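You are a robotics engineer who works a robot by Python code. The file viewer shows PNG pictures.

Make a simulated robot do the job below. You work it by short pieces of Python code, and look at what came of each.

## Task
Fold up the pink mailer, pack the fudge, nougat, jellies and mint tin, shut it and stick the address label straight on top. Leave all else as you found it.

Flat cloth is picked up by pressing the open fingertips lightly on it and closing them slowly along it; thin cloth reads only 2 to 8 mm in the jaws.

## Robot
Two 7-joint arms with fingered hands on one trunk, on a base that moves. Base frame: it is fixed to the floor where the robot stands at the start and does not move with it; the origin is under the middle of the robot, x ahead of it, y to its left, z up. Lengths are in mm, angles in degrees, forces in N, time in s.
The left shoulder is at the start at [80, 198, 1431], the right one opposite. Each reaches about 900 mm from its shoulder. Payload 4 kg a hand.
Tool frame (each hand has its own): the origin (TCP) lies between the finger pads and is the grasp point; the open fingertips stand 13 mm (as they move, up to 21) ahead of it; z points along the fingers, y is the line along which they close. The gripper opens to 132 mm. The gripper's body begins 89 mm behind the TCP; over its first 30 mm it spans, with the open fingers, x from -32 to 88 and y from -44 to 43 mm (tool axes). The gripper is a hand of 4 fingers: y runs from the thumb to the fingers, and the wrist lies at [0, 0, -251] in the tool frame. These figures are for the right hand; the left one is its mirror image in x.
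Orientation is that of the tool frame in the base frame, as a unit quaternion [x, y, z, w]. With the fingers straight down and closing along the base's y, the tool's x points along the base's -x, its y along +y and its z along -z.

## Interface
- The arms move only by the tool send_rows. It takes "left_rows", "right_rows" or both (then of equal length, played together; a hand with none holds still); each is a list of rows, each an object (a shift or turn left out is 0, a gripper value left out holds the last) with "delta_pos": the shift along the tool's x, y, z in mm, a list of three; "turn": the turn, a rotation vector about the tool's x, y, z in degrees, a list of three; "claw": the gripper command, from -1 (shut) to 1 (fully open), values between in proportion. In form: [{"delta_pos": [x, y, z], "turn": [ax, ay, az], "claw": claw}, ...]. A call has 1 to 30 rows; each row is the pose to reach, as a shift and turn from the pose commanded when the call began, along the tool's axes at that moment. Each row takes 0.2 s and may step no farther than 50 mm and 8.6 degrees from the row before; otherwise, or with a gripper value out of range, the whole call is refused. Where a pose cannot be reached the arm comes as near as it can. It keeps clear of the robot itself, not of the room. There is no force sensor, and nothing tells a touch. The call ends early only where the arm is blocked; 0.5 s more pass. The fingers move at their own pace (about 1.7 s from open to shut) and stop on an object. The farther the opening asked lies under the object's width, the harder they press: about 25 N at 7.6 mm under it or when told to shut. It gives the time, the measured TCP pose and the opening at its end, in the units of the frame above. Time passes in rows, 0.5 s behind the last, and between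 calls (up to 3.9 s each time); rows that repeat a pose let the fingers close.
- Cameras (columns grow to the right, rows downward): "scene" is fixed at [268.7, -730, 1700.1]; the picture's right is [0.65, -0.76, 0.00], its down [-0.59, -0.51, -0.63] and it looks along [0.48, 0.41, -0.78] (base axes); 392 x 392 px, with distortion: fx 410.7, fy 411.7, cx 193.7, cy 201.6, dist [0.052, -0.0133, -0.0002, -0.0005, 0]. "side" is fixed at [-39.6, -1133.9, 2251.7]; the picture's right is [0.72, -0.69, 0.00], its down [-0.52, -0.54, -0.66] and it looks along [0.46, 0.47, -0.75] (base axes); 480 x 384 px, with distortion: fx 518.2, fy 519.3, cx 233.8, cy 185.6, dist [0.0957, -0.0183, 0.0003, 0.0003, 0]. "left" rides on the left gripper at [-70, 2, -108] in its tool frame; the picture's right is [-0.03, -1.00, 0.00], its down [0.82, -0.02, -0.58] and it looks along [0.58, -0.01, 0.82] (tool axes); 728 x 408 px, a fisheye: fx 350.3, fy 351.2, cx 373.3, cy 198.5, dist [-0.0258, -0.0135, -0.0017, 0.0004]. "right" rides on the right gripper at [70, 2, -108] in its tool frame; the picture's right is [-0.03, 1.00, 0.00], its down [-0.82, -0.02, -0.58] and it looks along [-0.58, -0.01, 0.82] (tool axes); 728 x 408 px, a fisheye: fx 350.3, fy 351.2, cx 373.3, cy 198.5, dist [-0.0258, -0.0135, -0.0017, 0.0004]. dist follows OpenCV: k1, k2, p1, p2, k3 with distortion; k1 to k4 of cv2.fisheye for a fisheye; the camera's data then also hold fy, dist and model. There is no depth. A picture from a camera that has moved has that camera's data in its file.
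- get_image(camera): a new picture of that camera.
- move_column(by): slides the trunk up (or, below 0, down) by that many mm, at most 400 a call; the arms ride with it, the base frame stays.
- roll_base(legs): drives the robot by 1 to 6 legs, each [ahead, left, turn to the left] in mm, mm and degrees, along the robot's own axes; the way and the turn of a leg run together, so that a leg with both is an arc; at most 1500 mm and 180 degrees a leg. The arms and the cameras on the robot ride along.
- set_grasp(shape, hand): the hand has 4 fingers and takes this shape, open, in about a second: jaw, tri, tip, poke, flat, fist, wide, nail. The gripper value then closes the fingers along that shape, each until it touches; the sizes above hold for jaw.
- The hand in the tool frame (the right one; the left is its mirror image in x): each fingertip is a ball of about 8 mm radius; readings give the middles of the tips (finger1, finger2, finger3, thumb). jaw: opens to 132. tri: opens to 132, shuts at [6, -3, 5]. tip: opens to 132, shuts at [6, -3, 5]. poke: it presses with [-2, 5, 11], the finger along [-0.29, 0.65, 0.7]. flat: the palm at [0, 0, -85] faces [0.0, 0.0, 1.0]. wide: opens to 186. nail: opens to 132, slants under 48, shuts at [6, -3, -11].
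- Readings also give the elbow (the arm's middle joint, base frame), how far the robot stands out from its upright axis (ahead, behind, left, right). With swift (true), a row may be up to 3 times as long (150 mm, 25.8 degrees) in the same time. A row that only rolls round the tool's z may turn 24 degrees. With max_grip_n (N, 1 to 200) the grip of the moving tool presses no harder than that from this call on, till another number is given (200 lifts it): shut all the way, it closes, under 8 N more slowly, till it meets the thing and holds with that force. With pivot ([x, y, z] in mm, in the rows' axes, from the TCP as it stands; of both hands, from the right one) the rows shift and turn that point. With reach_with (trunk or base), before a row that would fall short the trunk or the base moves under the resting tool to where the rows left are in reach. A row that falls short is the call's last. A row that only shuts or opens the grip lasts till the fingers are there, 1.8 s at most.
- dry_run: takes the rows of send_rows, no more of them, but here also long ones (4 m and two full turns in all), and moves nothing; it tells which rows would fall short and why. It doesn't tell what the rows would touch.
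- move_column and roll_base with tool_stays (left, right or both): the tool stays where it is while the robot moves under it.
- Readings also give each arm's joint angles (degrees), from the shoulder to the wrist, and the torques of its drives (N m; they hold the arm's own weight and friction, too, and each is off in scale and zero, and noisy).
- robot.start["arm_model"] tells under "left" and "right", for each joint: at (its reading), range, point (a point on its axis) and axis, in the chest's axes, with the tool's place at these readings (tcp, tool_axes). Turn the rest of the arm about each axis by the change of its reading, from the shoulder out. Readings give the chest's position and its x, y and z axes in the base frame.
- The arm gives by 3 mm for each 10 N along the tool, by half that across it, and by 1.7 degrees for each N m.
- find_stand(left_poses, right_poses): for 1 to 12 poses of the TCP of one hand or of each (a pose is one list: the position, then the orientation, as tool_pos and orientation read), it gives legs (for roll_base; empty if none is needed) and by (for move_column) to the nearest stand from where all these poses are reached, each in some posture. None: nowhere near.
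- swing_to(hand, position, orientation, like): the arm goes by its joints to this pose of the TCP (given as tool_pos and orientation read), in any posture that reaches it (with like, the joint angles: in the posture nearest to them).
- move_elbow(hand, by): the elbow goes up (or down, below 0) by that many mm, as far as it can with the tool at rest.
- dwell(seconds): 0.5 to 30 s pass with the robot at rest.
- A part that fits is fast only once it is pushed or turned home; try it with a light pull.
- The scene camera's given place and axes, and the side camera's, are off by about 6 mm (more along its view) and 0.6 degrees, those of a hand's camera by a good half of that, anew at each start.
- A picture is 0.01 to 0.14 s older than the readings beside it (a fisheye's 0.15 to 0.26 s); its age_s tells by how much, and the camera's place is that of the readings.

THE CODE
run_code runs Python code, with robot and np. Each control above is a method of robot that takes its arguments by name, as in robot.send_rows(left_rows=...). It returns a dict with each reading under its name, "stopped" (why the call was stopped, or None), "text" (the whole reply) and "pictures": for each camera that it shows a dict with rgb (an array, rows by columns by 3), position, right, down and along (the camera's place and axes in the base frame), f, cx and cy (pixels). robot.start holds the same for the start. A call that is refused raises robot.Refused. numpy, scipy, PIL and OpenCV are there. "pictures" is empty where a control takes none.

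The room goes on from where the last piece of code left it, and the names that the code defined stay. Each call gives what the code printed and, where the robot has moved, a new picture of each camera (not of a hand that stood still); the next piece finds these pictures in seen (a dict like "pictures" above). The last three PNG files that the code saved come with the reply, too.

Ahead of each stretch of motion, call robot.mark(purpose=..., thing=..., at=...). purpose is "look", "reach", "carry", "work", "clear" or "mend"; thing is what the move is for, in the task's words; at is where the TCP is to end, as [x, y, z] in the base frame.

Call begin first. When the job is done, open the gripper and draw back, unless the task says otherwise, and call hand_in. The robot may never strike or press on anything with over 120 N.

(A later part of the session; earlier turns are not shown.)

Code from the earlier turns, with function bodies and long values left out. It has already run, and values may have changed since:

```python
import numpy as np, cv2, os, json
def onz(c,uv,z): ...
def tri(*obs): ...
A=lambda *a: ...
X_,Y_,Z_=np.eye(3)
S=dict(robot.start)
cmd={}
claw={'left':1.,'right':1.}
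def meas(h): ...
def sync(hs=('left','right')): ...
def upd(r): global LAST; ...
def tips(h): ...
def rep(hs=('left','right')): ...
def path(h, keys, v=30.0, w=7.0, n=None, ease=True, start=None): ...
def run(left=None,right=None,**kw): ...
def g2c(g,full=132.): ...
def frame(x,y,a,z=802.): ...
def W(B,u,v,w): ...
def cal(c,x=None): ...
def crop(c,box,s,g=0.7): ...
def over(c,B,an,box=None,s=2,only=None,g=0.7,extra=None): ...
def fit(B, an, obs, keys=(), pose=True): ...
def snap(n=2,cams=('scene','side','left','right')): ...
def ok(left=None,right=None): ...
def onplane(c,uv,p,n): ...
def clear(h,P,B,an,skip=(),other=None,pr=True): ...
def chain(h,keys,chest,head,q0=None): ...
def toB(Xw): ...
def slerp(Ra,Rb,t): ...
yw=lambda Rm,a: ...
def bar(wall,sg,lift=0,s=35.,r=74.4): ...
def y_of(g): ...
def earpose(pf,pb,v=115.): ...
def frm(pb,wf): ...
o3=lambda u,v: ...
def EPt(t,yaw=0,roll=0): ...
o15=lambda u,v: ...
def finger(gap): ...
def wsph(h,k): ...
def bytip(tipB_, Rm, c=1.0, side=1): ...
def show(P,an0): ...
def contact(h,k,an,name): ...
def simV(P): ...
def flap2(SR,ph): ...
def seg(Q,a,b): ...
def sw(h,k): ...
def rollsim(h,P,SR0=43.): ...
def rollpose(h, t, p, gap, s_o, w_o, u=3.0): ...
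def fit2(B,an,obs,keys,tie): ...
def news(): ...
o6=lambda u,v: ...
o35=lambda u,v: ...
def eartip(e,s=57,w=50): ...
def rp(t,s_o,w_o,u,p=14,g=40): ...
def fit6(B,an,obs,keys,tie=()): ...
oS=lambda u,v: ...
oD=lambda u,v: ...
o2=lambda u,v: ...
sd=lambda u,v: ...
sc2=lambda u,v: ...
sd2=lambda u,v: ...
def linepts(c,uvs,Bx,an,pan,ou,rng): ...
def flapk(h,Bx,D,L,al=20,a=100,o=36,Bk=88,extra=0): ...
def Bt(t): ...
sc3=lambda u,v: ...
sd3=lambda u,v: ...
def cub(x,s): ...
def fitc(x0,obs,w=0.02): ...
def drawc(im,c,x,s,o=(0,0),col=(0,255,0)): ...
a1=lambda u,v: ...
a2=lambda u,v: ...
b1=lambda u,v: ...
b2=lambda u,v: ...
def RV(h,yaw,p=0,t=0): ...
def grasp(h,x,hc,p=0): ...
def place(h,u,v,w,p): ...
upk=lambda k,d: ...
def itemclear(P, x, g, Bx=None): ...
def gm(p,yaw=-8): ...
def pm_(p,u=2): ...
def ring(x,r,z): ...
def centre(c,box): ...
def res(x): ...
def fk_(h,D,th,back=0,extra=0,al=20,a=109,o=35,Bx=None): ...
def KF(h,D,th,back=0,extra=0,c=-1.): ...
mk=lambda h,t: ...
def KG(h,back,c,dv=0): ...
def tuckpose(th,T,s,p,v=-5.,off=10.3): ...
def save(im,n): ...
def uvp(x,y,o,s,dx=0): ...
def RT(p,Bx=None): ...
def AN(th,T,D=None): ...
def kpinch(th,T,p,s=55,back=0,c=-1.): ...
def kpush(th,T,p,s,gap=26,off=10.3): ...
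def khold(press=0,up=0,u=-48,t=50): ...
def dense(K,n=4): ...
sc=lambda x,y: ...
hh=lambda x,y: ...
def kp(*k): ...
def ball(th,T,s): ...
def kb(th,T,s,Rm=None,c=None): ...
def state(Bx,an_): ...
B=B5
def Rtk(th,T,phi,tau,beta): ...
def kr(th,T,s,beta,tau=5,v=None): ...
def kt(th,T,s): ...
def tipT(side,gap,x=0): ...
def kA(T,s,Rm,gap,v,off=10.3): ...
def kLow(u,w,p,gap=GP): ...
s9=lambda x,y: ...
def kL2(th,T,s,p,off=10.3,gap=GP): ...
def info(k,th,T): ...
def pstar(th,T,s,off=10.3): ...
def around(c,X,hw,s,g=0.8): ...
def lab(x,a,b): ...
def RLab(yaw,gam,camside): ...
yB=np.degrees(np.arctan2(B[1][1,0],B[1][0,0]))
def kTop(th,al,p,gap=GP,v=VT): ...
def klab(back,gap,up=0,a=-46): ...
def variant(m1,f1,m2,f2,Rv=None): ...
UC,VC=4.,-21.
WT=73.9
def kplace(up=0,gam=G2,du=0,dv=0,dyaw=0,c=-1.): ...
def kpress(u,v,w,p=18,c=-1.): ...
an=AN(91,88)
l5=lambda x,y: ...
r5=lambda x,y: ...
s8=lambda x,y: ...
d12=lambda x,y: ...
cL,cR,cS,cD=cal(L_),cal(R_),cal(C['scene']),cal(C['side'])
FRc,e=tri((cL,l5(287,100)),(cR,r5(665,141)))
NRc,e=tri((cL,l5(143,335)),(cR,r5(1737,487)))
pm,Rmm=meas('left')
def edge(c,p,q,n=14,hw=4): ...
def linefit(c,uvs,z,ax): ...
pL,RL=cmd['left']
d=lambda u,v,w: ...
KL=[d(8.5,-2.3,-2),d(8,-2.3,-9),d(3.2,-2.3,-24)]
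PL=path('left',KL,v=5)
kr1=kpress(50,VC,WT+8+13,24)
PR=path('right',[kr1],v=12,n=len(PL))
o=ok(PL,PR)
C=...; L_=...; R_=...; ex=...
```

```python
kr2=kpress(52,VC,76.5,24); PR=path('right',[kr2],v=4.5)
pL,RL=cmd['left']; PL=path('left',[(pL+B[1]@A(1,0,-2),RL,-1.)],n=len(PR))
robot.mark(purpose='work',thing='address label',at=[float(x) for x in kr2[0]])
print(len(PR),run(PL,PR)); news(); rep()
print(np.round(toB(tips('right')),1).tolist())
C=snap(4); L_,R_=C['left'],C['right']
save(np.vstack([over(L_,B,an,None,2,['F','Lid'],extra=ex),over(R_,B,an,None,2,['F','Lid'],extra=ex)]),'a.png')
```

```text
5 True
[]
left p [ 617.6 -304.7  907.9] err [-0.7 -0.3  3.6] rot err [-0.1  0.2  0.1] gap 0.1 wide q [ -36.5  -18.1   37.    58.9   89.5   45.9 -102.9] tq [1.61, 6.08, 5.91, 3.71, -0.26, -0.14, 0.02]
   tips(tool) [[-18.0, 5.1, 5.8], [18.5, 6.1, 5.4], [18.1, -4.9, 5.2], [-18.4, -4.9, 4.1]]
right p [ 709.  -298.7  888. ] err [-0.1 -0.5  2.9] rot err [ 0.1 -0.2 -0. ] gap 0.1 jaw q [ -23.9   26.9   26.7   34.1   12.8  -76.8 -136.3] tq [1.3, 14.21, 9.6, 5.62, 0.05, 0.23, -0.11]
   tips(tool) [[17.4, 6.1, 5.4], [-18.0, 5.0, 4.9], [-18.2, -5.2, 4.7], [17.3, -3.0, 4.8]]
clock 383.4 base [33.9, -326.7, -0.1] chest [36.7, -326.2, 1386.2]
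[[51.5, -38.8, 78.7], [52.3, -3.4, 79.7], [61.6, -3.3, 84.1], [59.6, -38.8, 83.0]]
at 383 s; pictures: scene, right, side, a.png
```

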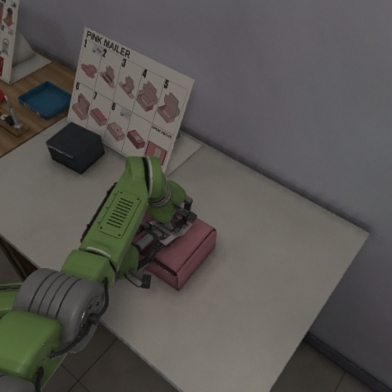

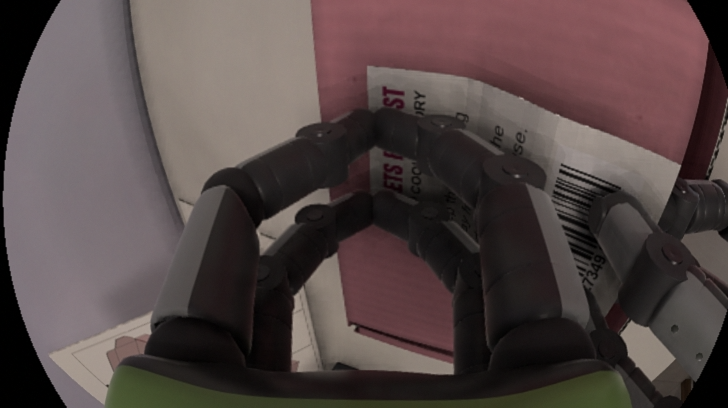

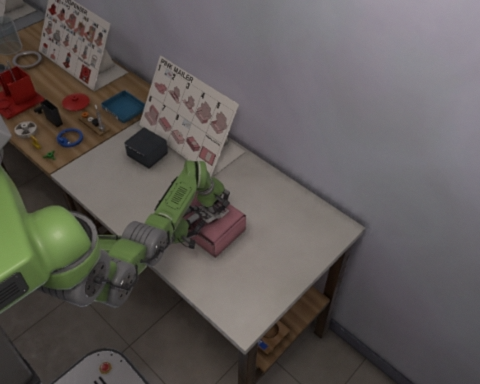

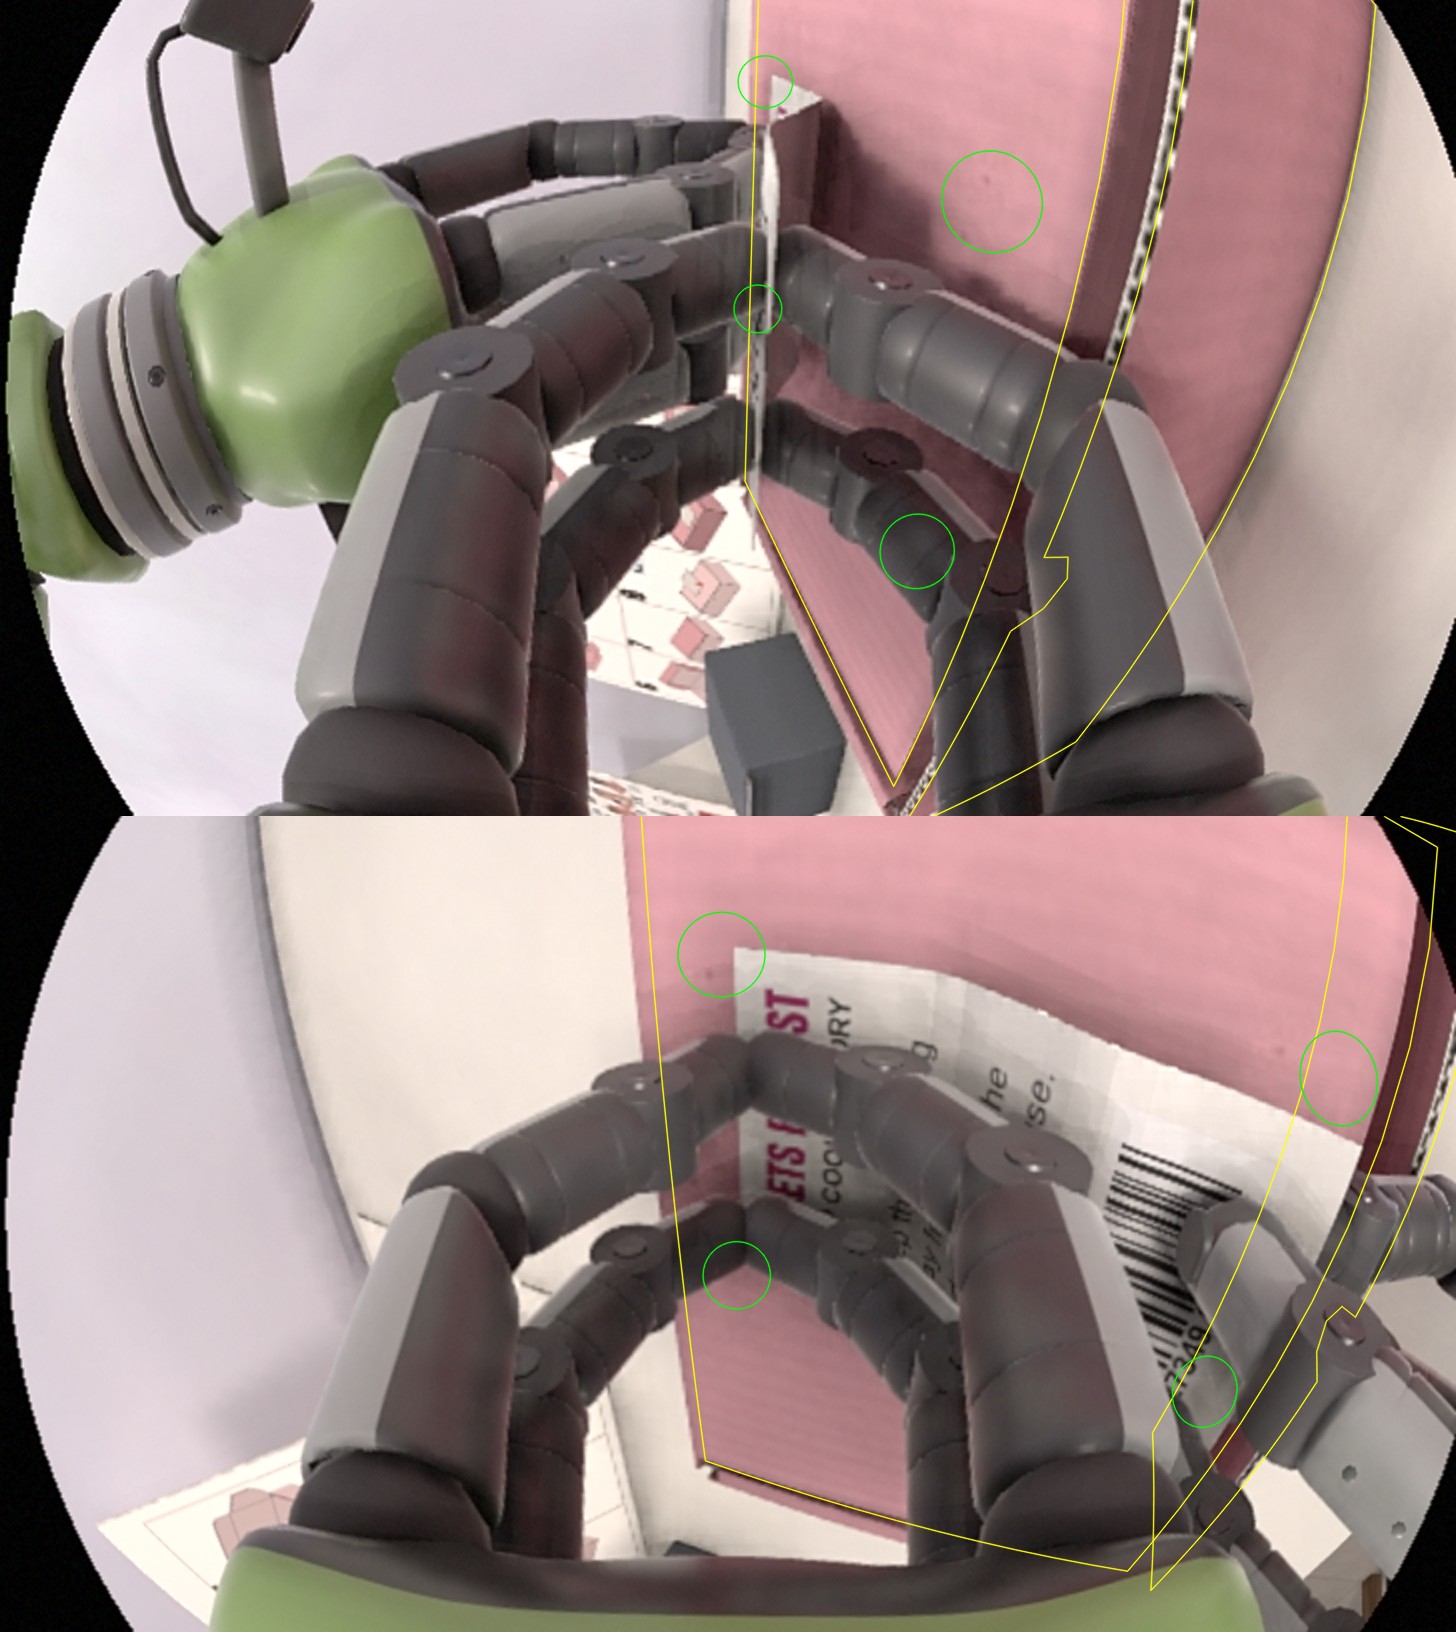

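```python
pL,RL=meas('left'); c12=g2c(13,186); d=lambda u,v,w:(pL+B[1]@A(u,v,w),RL,c12)
PL=[d(0,0,1.5),d(0,0,4.5),d(-1,0,5.5)]
PL+=path('left',[d(-14,0,5),d(-34,4,6),d(-52,40,18),(A(560,-170,945),RL,c12)],v=18,start=PL[-1])
clear('left',PL,B,AN(91,88),other=[(*meas('right'),-1.)]); o=ok(PL,None); print(len(PL),o)
Q=[np.round(x[0]).astype(int).tolist()[:4] for x in chain('left',[k[:2] for k in PL],None,None)]; print(Q[::3],Q[-1])
if o.startswith('every'):
    robot.mark(purpose='clear',thing='address label',at=[float(x) for x in PL[-1][0]])
    print(run(PL,None)); news(); rep()
    C=snap(4); L_,R_=C['left'],C['right']
    save(np.vstack([over(L_,B,an,None,2,['F','Lid'],extra=ex),over(R_,B,an,None,2,['F','Lid'],extra=ex)]),'a.png')
```

```text
left F:4 F:7 F:8 F:8 F:10 F:15 F:21 F:28 F:32 F:36 F:40 F:43 TL:46 F:48 F:48
15 every row is in reach
[[-37, -18, 37, 59], [-37, -20, 38, 60], [-40, -29, 41, 67], [-32, -38, 44, 75], [-20, -45, 48, 78]] [-16, -47, 49, 78]
True
[]
left p [ 559.4 -169.9  945.4] err [-0.6  0.1  0.4] rot err [-0.  -0.2  0.2] gap 9.4 wide q [ -16.9  -47.3   49.9   77.5  104.    25.  -111.8] tq [1.12, 2.22, 5.3, 4.4, -0.14, -0.27, 0.15]
   tips(tool) [[-18.6, 9.3, 5.4], [18.0, 8.4, 4.6], [18.1, -12.1, 4.7], [-17.9, -12.9, 5.0]]
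right p [ 709.3 -297.2  888.2] err [0.2 1.  3.1] rot err [ 0.  -0.1  0.1] gap 0.1 jaw q [ -23.9   27.1   26.5   34.    12.7  -76.6 -136.3] tq [0.26, 13.89, 10.27, 6.02, 0.15, 0.14, -0.07]
   tips(tool) [[17.4, 6.1, 5.4], [-18.0, 5.0, 4.9], [-18.2, -5.2, 4.7], [18.9, -4.1, 5.5]]
clock 387.6 base [33.9, -326.6, -0.1] chest [36.1, -325.7, 1385.8]
at 388 s; pictures: scene, left, side, a.png
```

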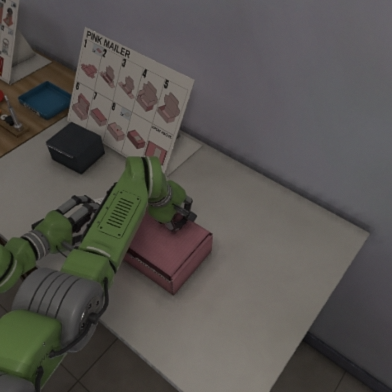

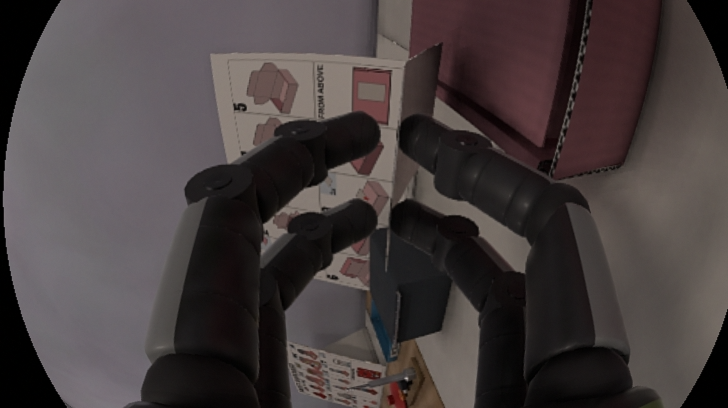

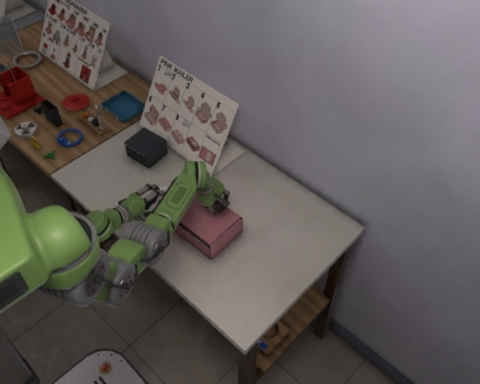

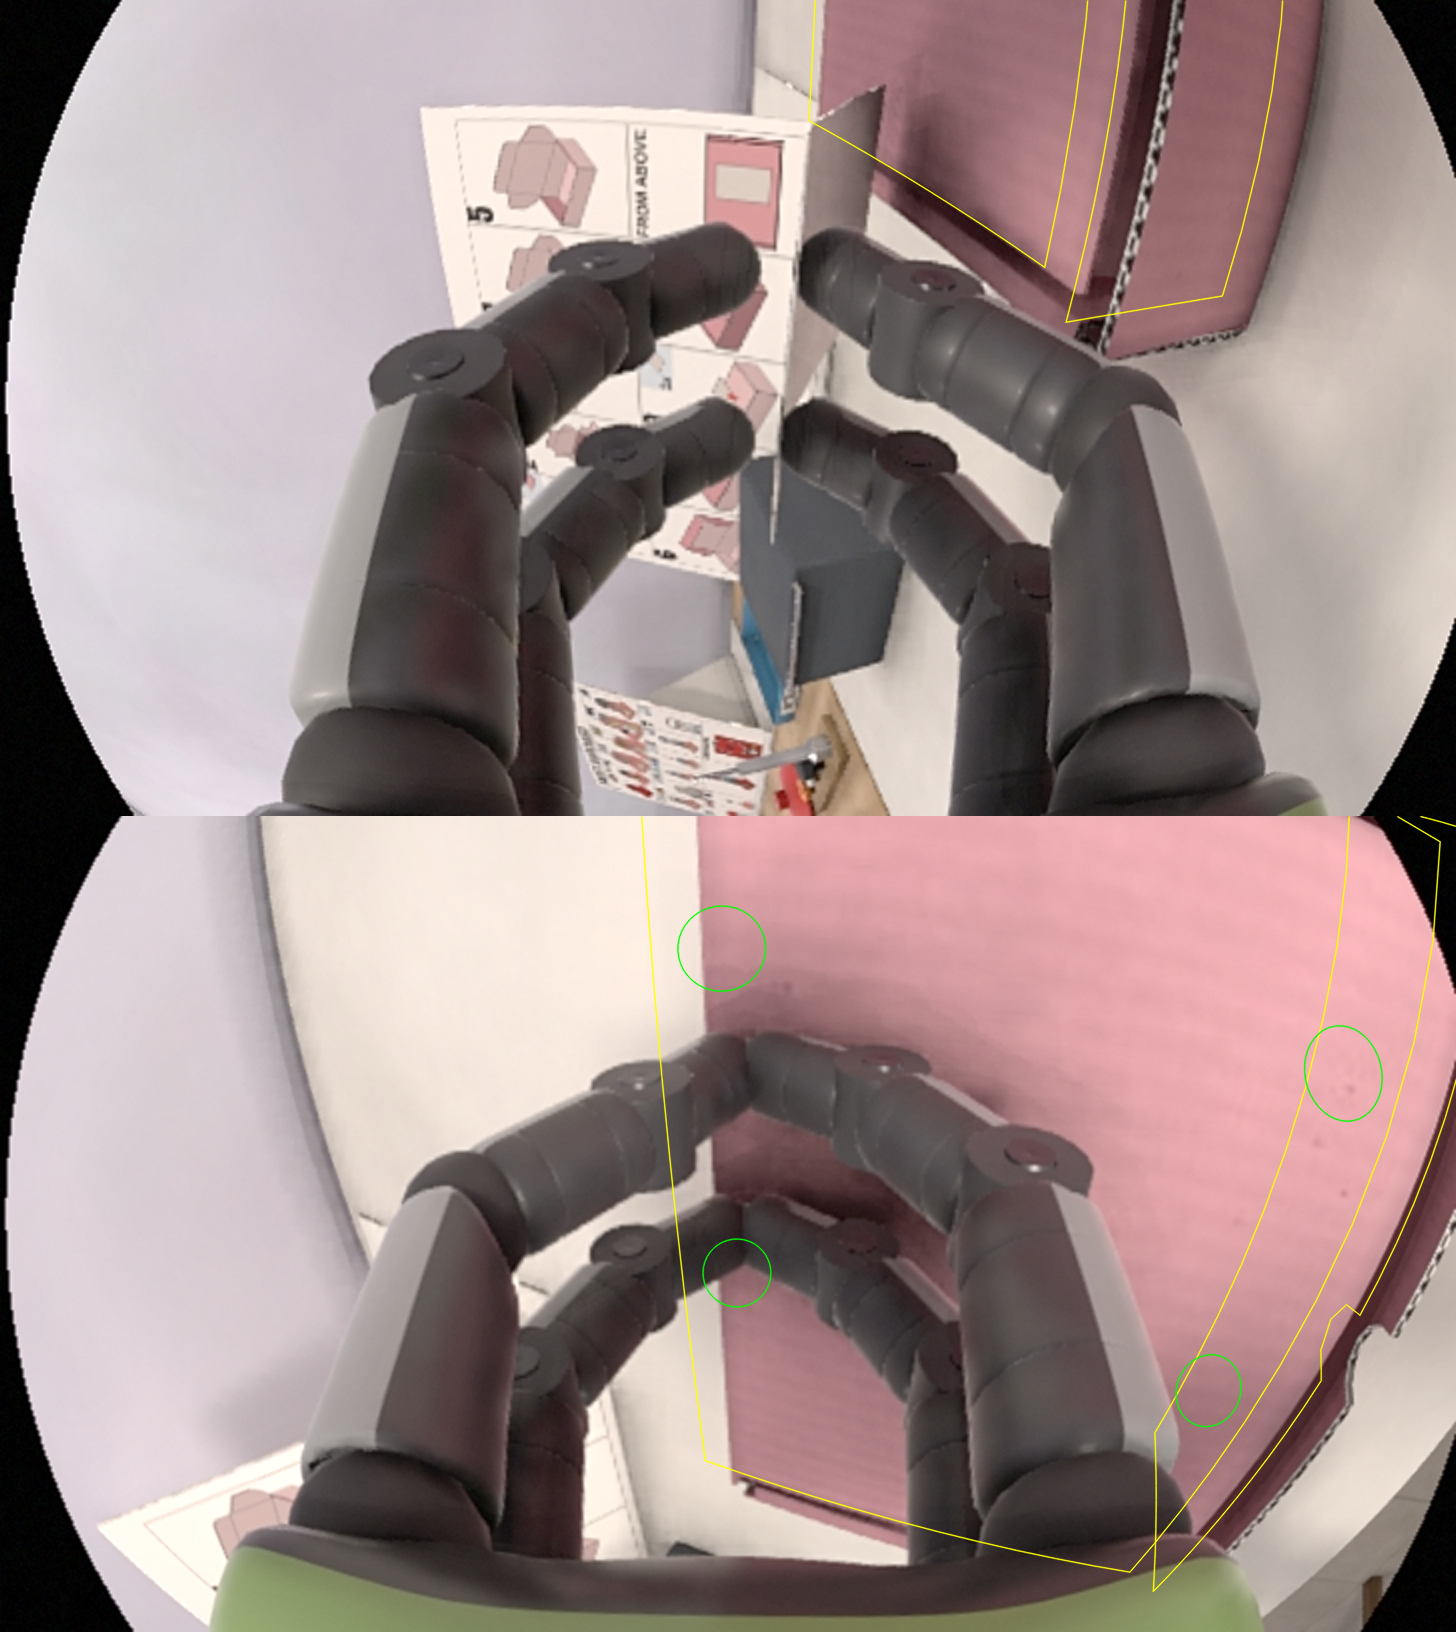

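```python
upd(robot.dwell(seconds=1.0)); news(); rep()
print([k for k in S.keys()])
C=snap(6); L_,R_=C['left'],C['right']
save(crop(L_,(330,20,480,300),6,0.55),'a.png')
save(np.hstack([over(C['scene'],B,an,(110,180,230,305),7,['F','Lid','TR','SR']),cv2.resize(over(C['side'],B,an,(165,175,255,265),10,['F','Lid','TR','SR']),(875,875))]),'c.png')
```

```text
[]
left p [ 559.3 -169.8  945.4] err [-0.7  0.2  0.4] rot err [-0.  -0.2  0.2] gap 10.5 wide q [ -16.8  -47.4   49.9   77.5  104.    25.  -111.8] tq [1.24, 2.0, 5.42, 4.35, -0.05, -0.34, 0.13]
   tips(tool) [[-18.0, 9.4, 5.1], [18.3, 10.2, 4.4], [18.1, -12.1, 4.7], [-17.9, -12.9, 5.0]]
right p [ 709.3 -297.2  888.2] err [0.2 1.  3.1] rot err [ 0.  -0.1  0.1] gap 0.1 jaw q [ -23.9   27.1   26.5   34.    12.7  -76.6 -136.3] tq [0.65, 14.11, 10.2, 5.89, 0.12, 0.14, -0.08]
   tips(tool) [[17.4, 6.1, 5.4], [-18.0, 5.0, 4.9], [-18.2, -5.2, 4.7], [18.9, -4.1, 5.5]]
clock 388.6 base [33.9, -326.6, -0.1] chest [36.1, -325.7, 1385.8]
['stopped', 'text', 'clock', 'left_tool_pos', 'left_orientation', 'left_finger_gap', 'left_shape', 'left_fingertips', 'left_joint angles', 'left_joint torques', 'left_elbow', 'right_tool_pos', 'right_orientation', 'right_finger_gap', 'right_shape', 'right_fingertips', 'right_joint angles', 'right_joint torques', 'right_elbow', 'trunk travel left (down, up)', 'robot x, y, heading', 'stands out', 'chest position', 'chest axes', 'pictures', 'arm_model', 'right hand out of reach, approached as far as the arm can', "left joints allow a turn about the tool's z of", "right joints allow a turn about the tool's z of", 'stopped in row 3 (right hand)', 'cut short', 'stopped in row 7 (left hand)']
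at 389 s; pictures: scene, side, a.png, c.png
```

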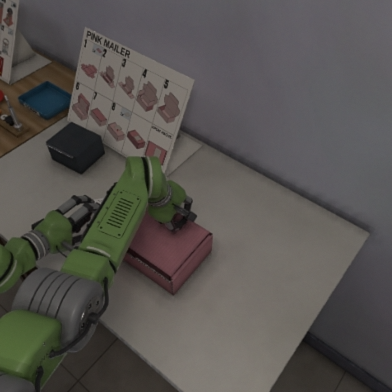

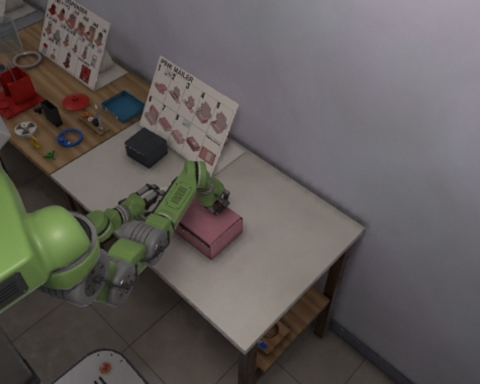

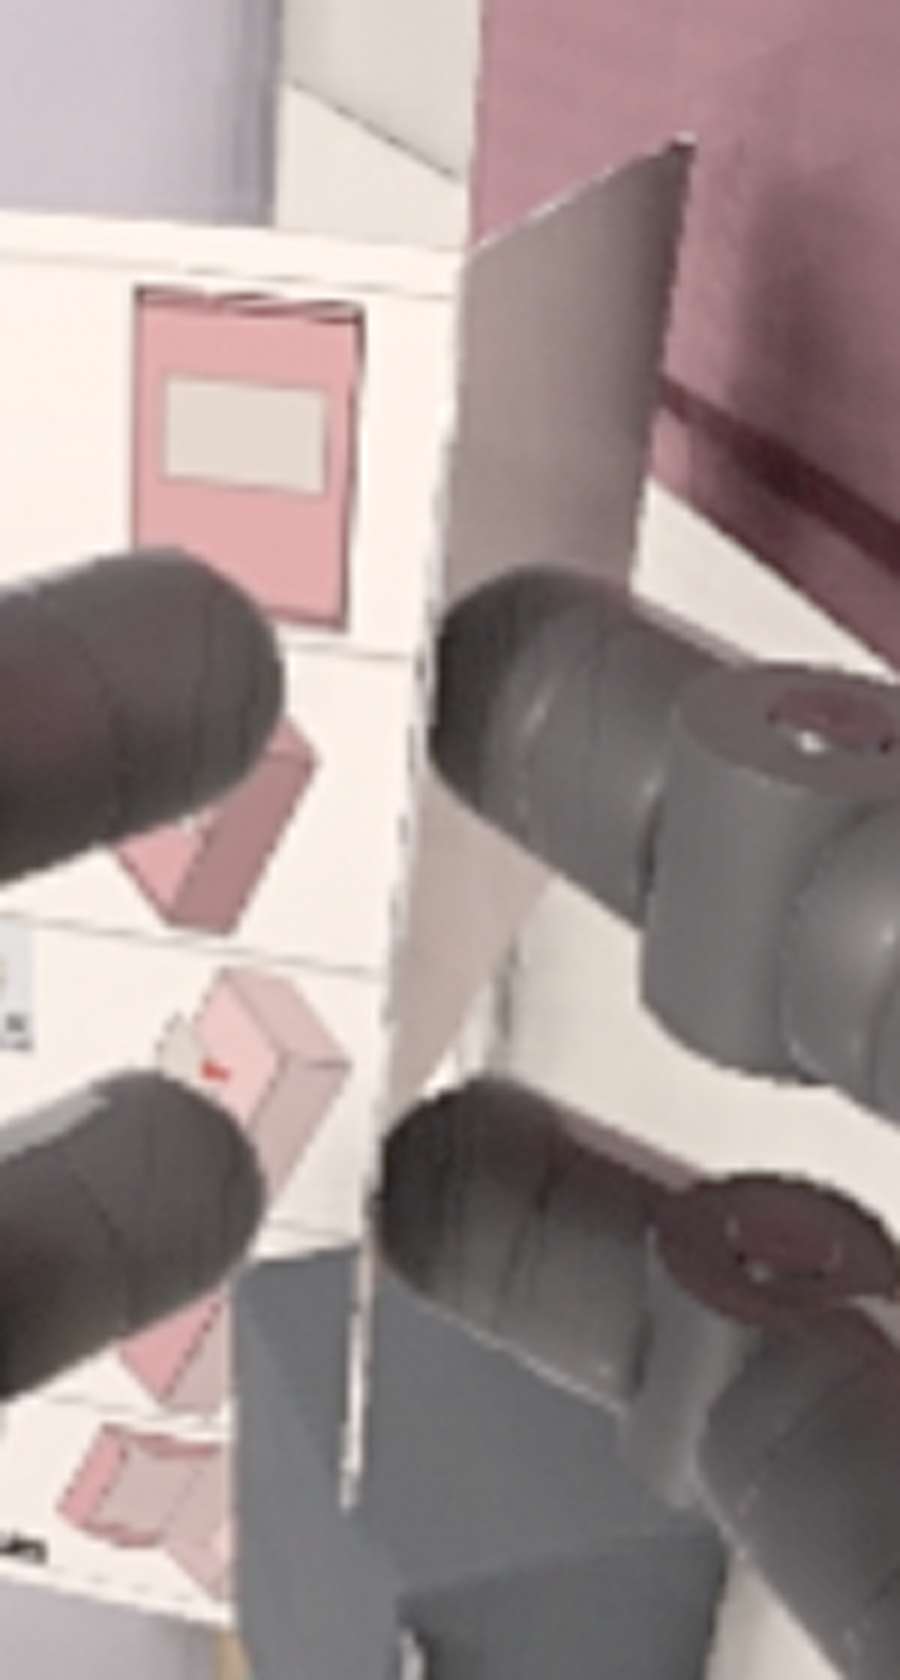

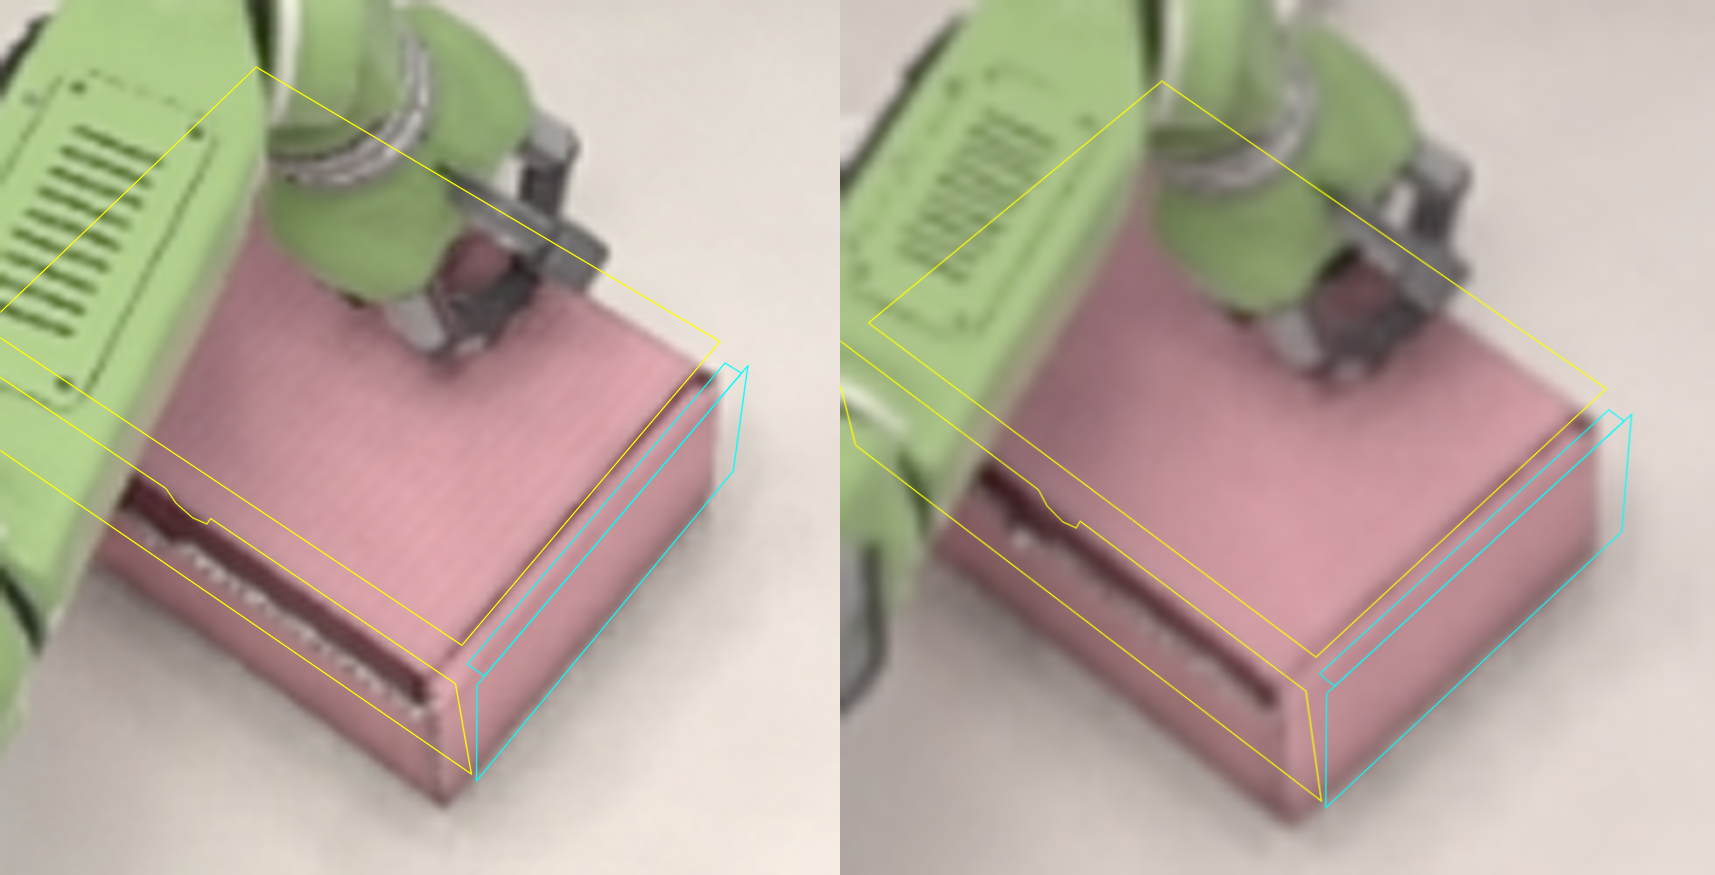

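```python
s7=lambda x,y:uvp(x,y,(110,180),7)
obs=[(C['scene'],s7(443,804),'SR',-77.5,0),(C['scene'],s7(711,494),'SR',77.5,0),(C['scene'],s7(714,382),'SR',77.5,71),
(L_,hh(1105,352),'F',115,70.5),(L_,hh(1245,331),'SL',-77.5,0),(R_,hh(748,1492),'SL',77.5,71),(R_,hh(1376,1326),'F',0,60.5)]
B6,an6=fit(frame(636,-281,4,801.8),AN(91,88),obs[:6],())
# the same-camera edge fits as before, for the shift of the lid
def lidedges(Bx,Cx,pts):
    global B
    B0=B; B=Bx
    try:
        for nm,c,uvs,w in pts: print(nm,linefit(Cx[c],uvs,Bx[0][2]+w,0 if 'side' not in nm else 1))
    finally: B=B0
lidedges(B6,C,[('back R','right',edge(R_,hh(698,830),hh(705,1020))+edge(R_,hh(720,1300),hh(730,1460),8),73),('front L','left',edge(L_,hh(1145,10),hh(1090,270),hw=6),71.5),('side left R','right',edge(R_,hh(770,1483),hh(890,1521),hw=2),73),('side left L','left',edge(L_,hh(900,175),hh(1075,283),hw=3),72)])
l6=lambda x,y:uvp(x,y,(330,20),6)
pm,Rmm=meas('left'); cL=cal(L_)
# label corners in the tool frame, taking its right edge at 38 mm from its middle as before
for nm,uv,x in(('far right',l6(693,143),-37.8),('near left',l6(348,1508),38.2),('kink',l6(465,258),-38.2)):
    print(nm,np.round((onplane(cL,uv,pm+Rmm@A(x,0,0),Rmm[:,0])-pm)@Rmm,1))
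print('before: far right',np.round((FRc-A(613.9,-302.4,930.3))@Rmm,1),'near right',np.round((NRc-A(613.9,-302.4,930.3))@Rmm,1),Rmm[:,1])
save(np.vstack([over(L_,B6,an,None,2,['F','Lid','TL','SL']),over(R_,B6,an,None,2,['F','Lid','TL'])]),'a.png')
```

```text
fit [ 640.1 -281.     4.2] {} res [1.4 0.4 1.6 2.4 3.  0.1]
back R pos 80.7 slope 0.87 deg rms 0.09 span -83..98
front L pos -72.2 slope 1.14 deg rms 0.10 span 43..100
side left R pos 104.2 slope 1.67 deg rms 0.13 span 69..28
side left L pos 106.1 slope 0.37 deg rms 0.25 span 13..-69
far right [-37.8 -39.6 106.5]
near left [38.2 -4.5 -1.5]
kink [-38.2 -10.5  39.6]
before: far right [-38.3 -21.3 103.7] near right [-38.9  -0.3  -6.8] [0.3 0.  1. ]
at 389 s; pictures: a.png
```

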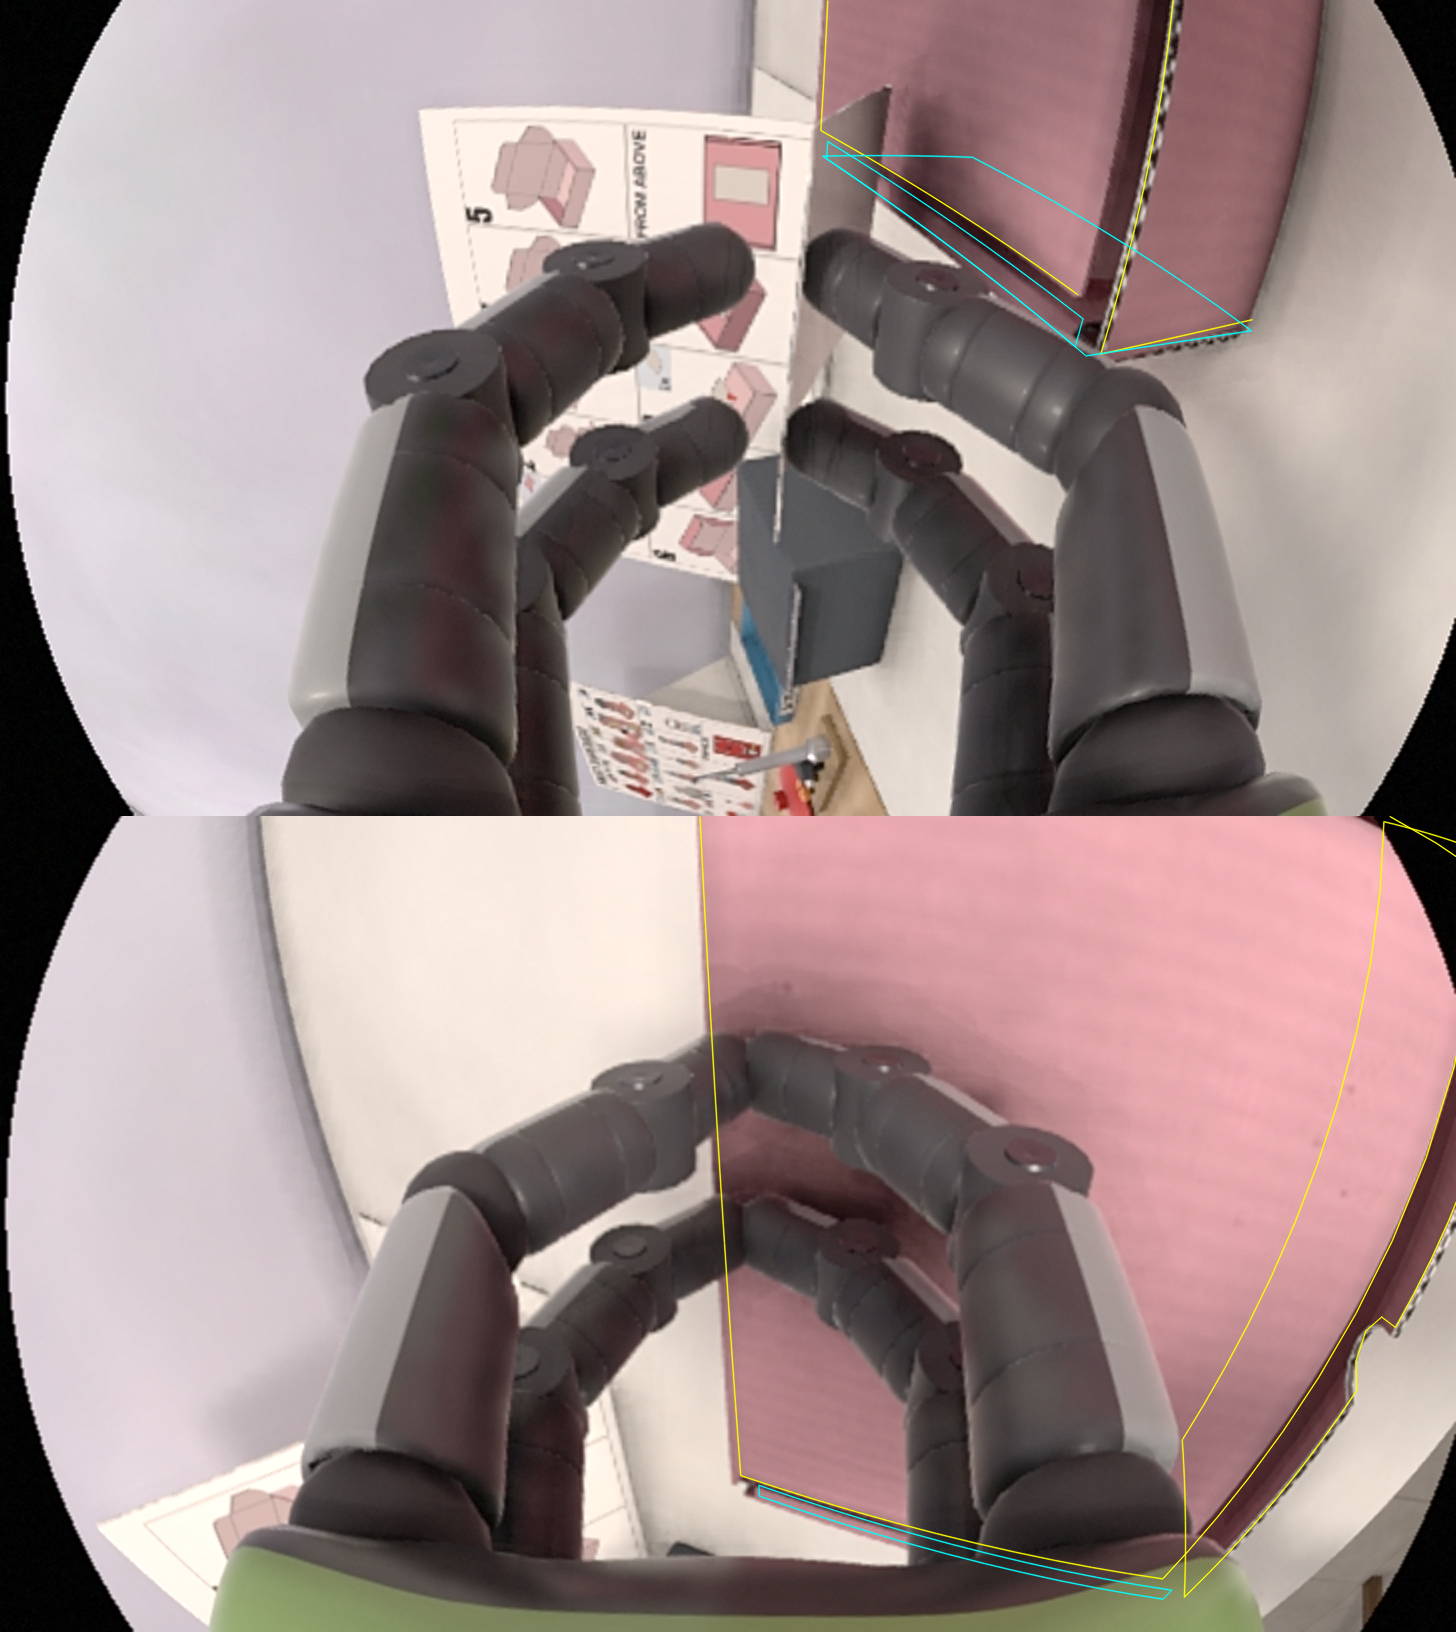

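```python
B=frame(638.5,-281.3,3.3,801.8); yB=3.3; an=AN(91,88)
ex=[W(B,6+a*57,VC+b*38,WT) for a in(-1,1) for b in(-1,1)]
FRt=A(-37.8,-39.6,106.5); Rh=RLab(yB,14,-1); cL_=claw['left']
kh=(W(B,61,VC-38,WT+13)-Rh@FRt,Rh,cL_); pL,RL=cmd['left']
PL=path('left',[(pL+A(3,-6,16),slerp(RL,Rh,0.4),cL_),((pL+kh[0])/2+A(0,0,12),Rh,cL_),kh],v=16,w=3)
pR,RR=cmd['right']; krh=kpress(72,VC,138,26)
PR=path('right',[(pR+A(0,0,20),RR,-1.),krh],v=14)
print(np.round(toB(kh[0])),len(PL),len(PR)); clear('left',PL,B,an,other=PR); o=ok(PL,PR); print(o)
dd=[]
for i,k in enumerate(PL):
    Q,r_=wsph('right',PR[min(i,len(PR)-1)]); Lp=k[0]+np.array([(x,y,z) for x in(-38,-19,0,19,38) for y,z in((-4.5,-1.5),(-10.5,39.6),(-25,73),(-39.6,106.5))])@k[1].T
    dd.append((round((np.linalg.norm(Lp[:,None]-Q[None],axis=2)-r_).min()),round(Lp[:,2].min()-B[0][2]-WT)))
print(dd)
if o.startswith('every') and min(d[0] for d in dd)>10:
    robot.mark(purpose='mend',thing='address label',at=[float(x) for x in kh[0]])
    print(run(PL,PR)); news(); rep()
    C=snap(5); L_,R_=C['left'],C['right']
    save(np.vstack([over(L_,B,an,None,2,['F','Lid'],extra=ex),over(R_,B,an,None,2,['F','Lid'],extra=ex)]),'a.png')
    save(np.hstack([over(C['scene'],B,an,(125,190,230,295),8,['F','Lid'],extra=ex),over(C['side'],B,an,(180,185,250,255),12,['F','Lid'],extra=ex)]),'c.png')
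```

```text
[-33. -21. 151.] 12 6
left F:49 F:59 F:59 F:58 F:57 hand:54 hand:44 hand:37 hand:34 hand:32 hand:29 hand:28
every row is in reach
[(76, 5), (73, 17), (66, 19), (57, 20), (51, 20), (45, 21), (39, 21), (37, 20), (36, 18), (35, 15), (34, 14), (34, 13)]
True
[]
left p [ 607.3 -305.4  954.5] err [ 0.3 -1.   1.6] rot err [-0.3  0.   0.2] gap 10.5 wide q [ -37.8  -25.4   44.1   64.8   91.4   47.9 -108.6] tq [1.29, 5.82, 6.61, 4.03, -0.43, -0.31, 0.18]
   tips(tool) [[-18.0, 9.4, 5.1], [18.3, 10.2, 4.4], [18.1, -12.1, 4.7], [-17.9, -12.9, 5.0]]
right p [ 713.5 -297.6  946.3] err [-0.8  0.4 -0.4] rot err [ 0.1  0.3 -0.1] gap 0.1 jaw q [ -24.    22.2   37.4   36.8   15.7  -85.9 -133.2] tq [0.97, 16.35, 12.23, 7.52, -0.01, 0.36, -0.14]
   tips(tool) [[17.4, 6.1, 5.4], [-18.0, 5.0, 4.9], [-18.2, -5.2, 4.7], [18.5, -3.2, 4.8]]
clock 391.9 base [33.9, -326.6, -0.1] chest [36.5, -325.5, 1385.2]
at 392 s; pictures: scene, right, left, side, a.png, c.png
```

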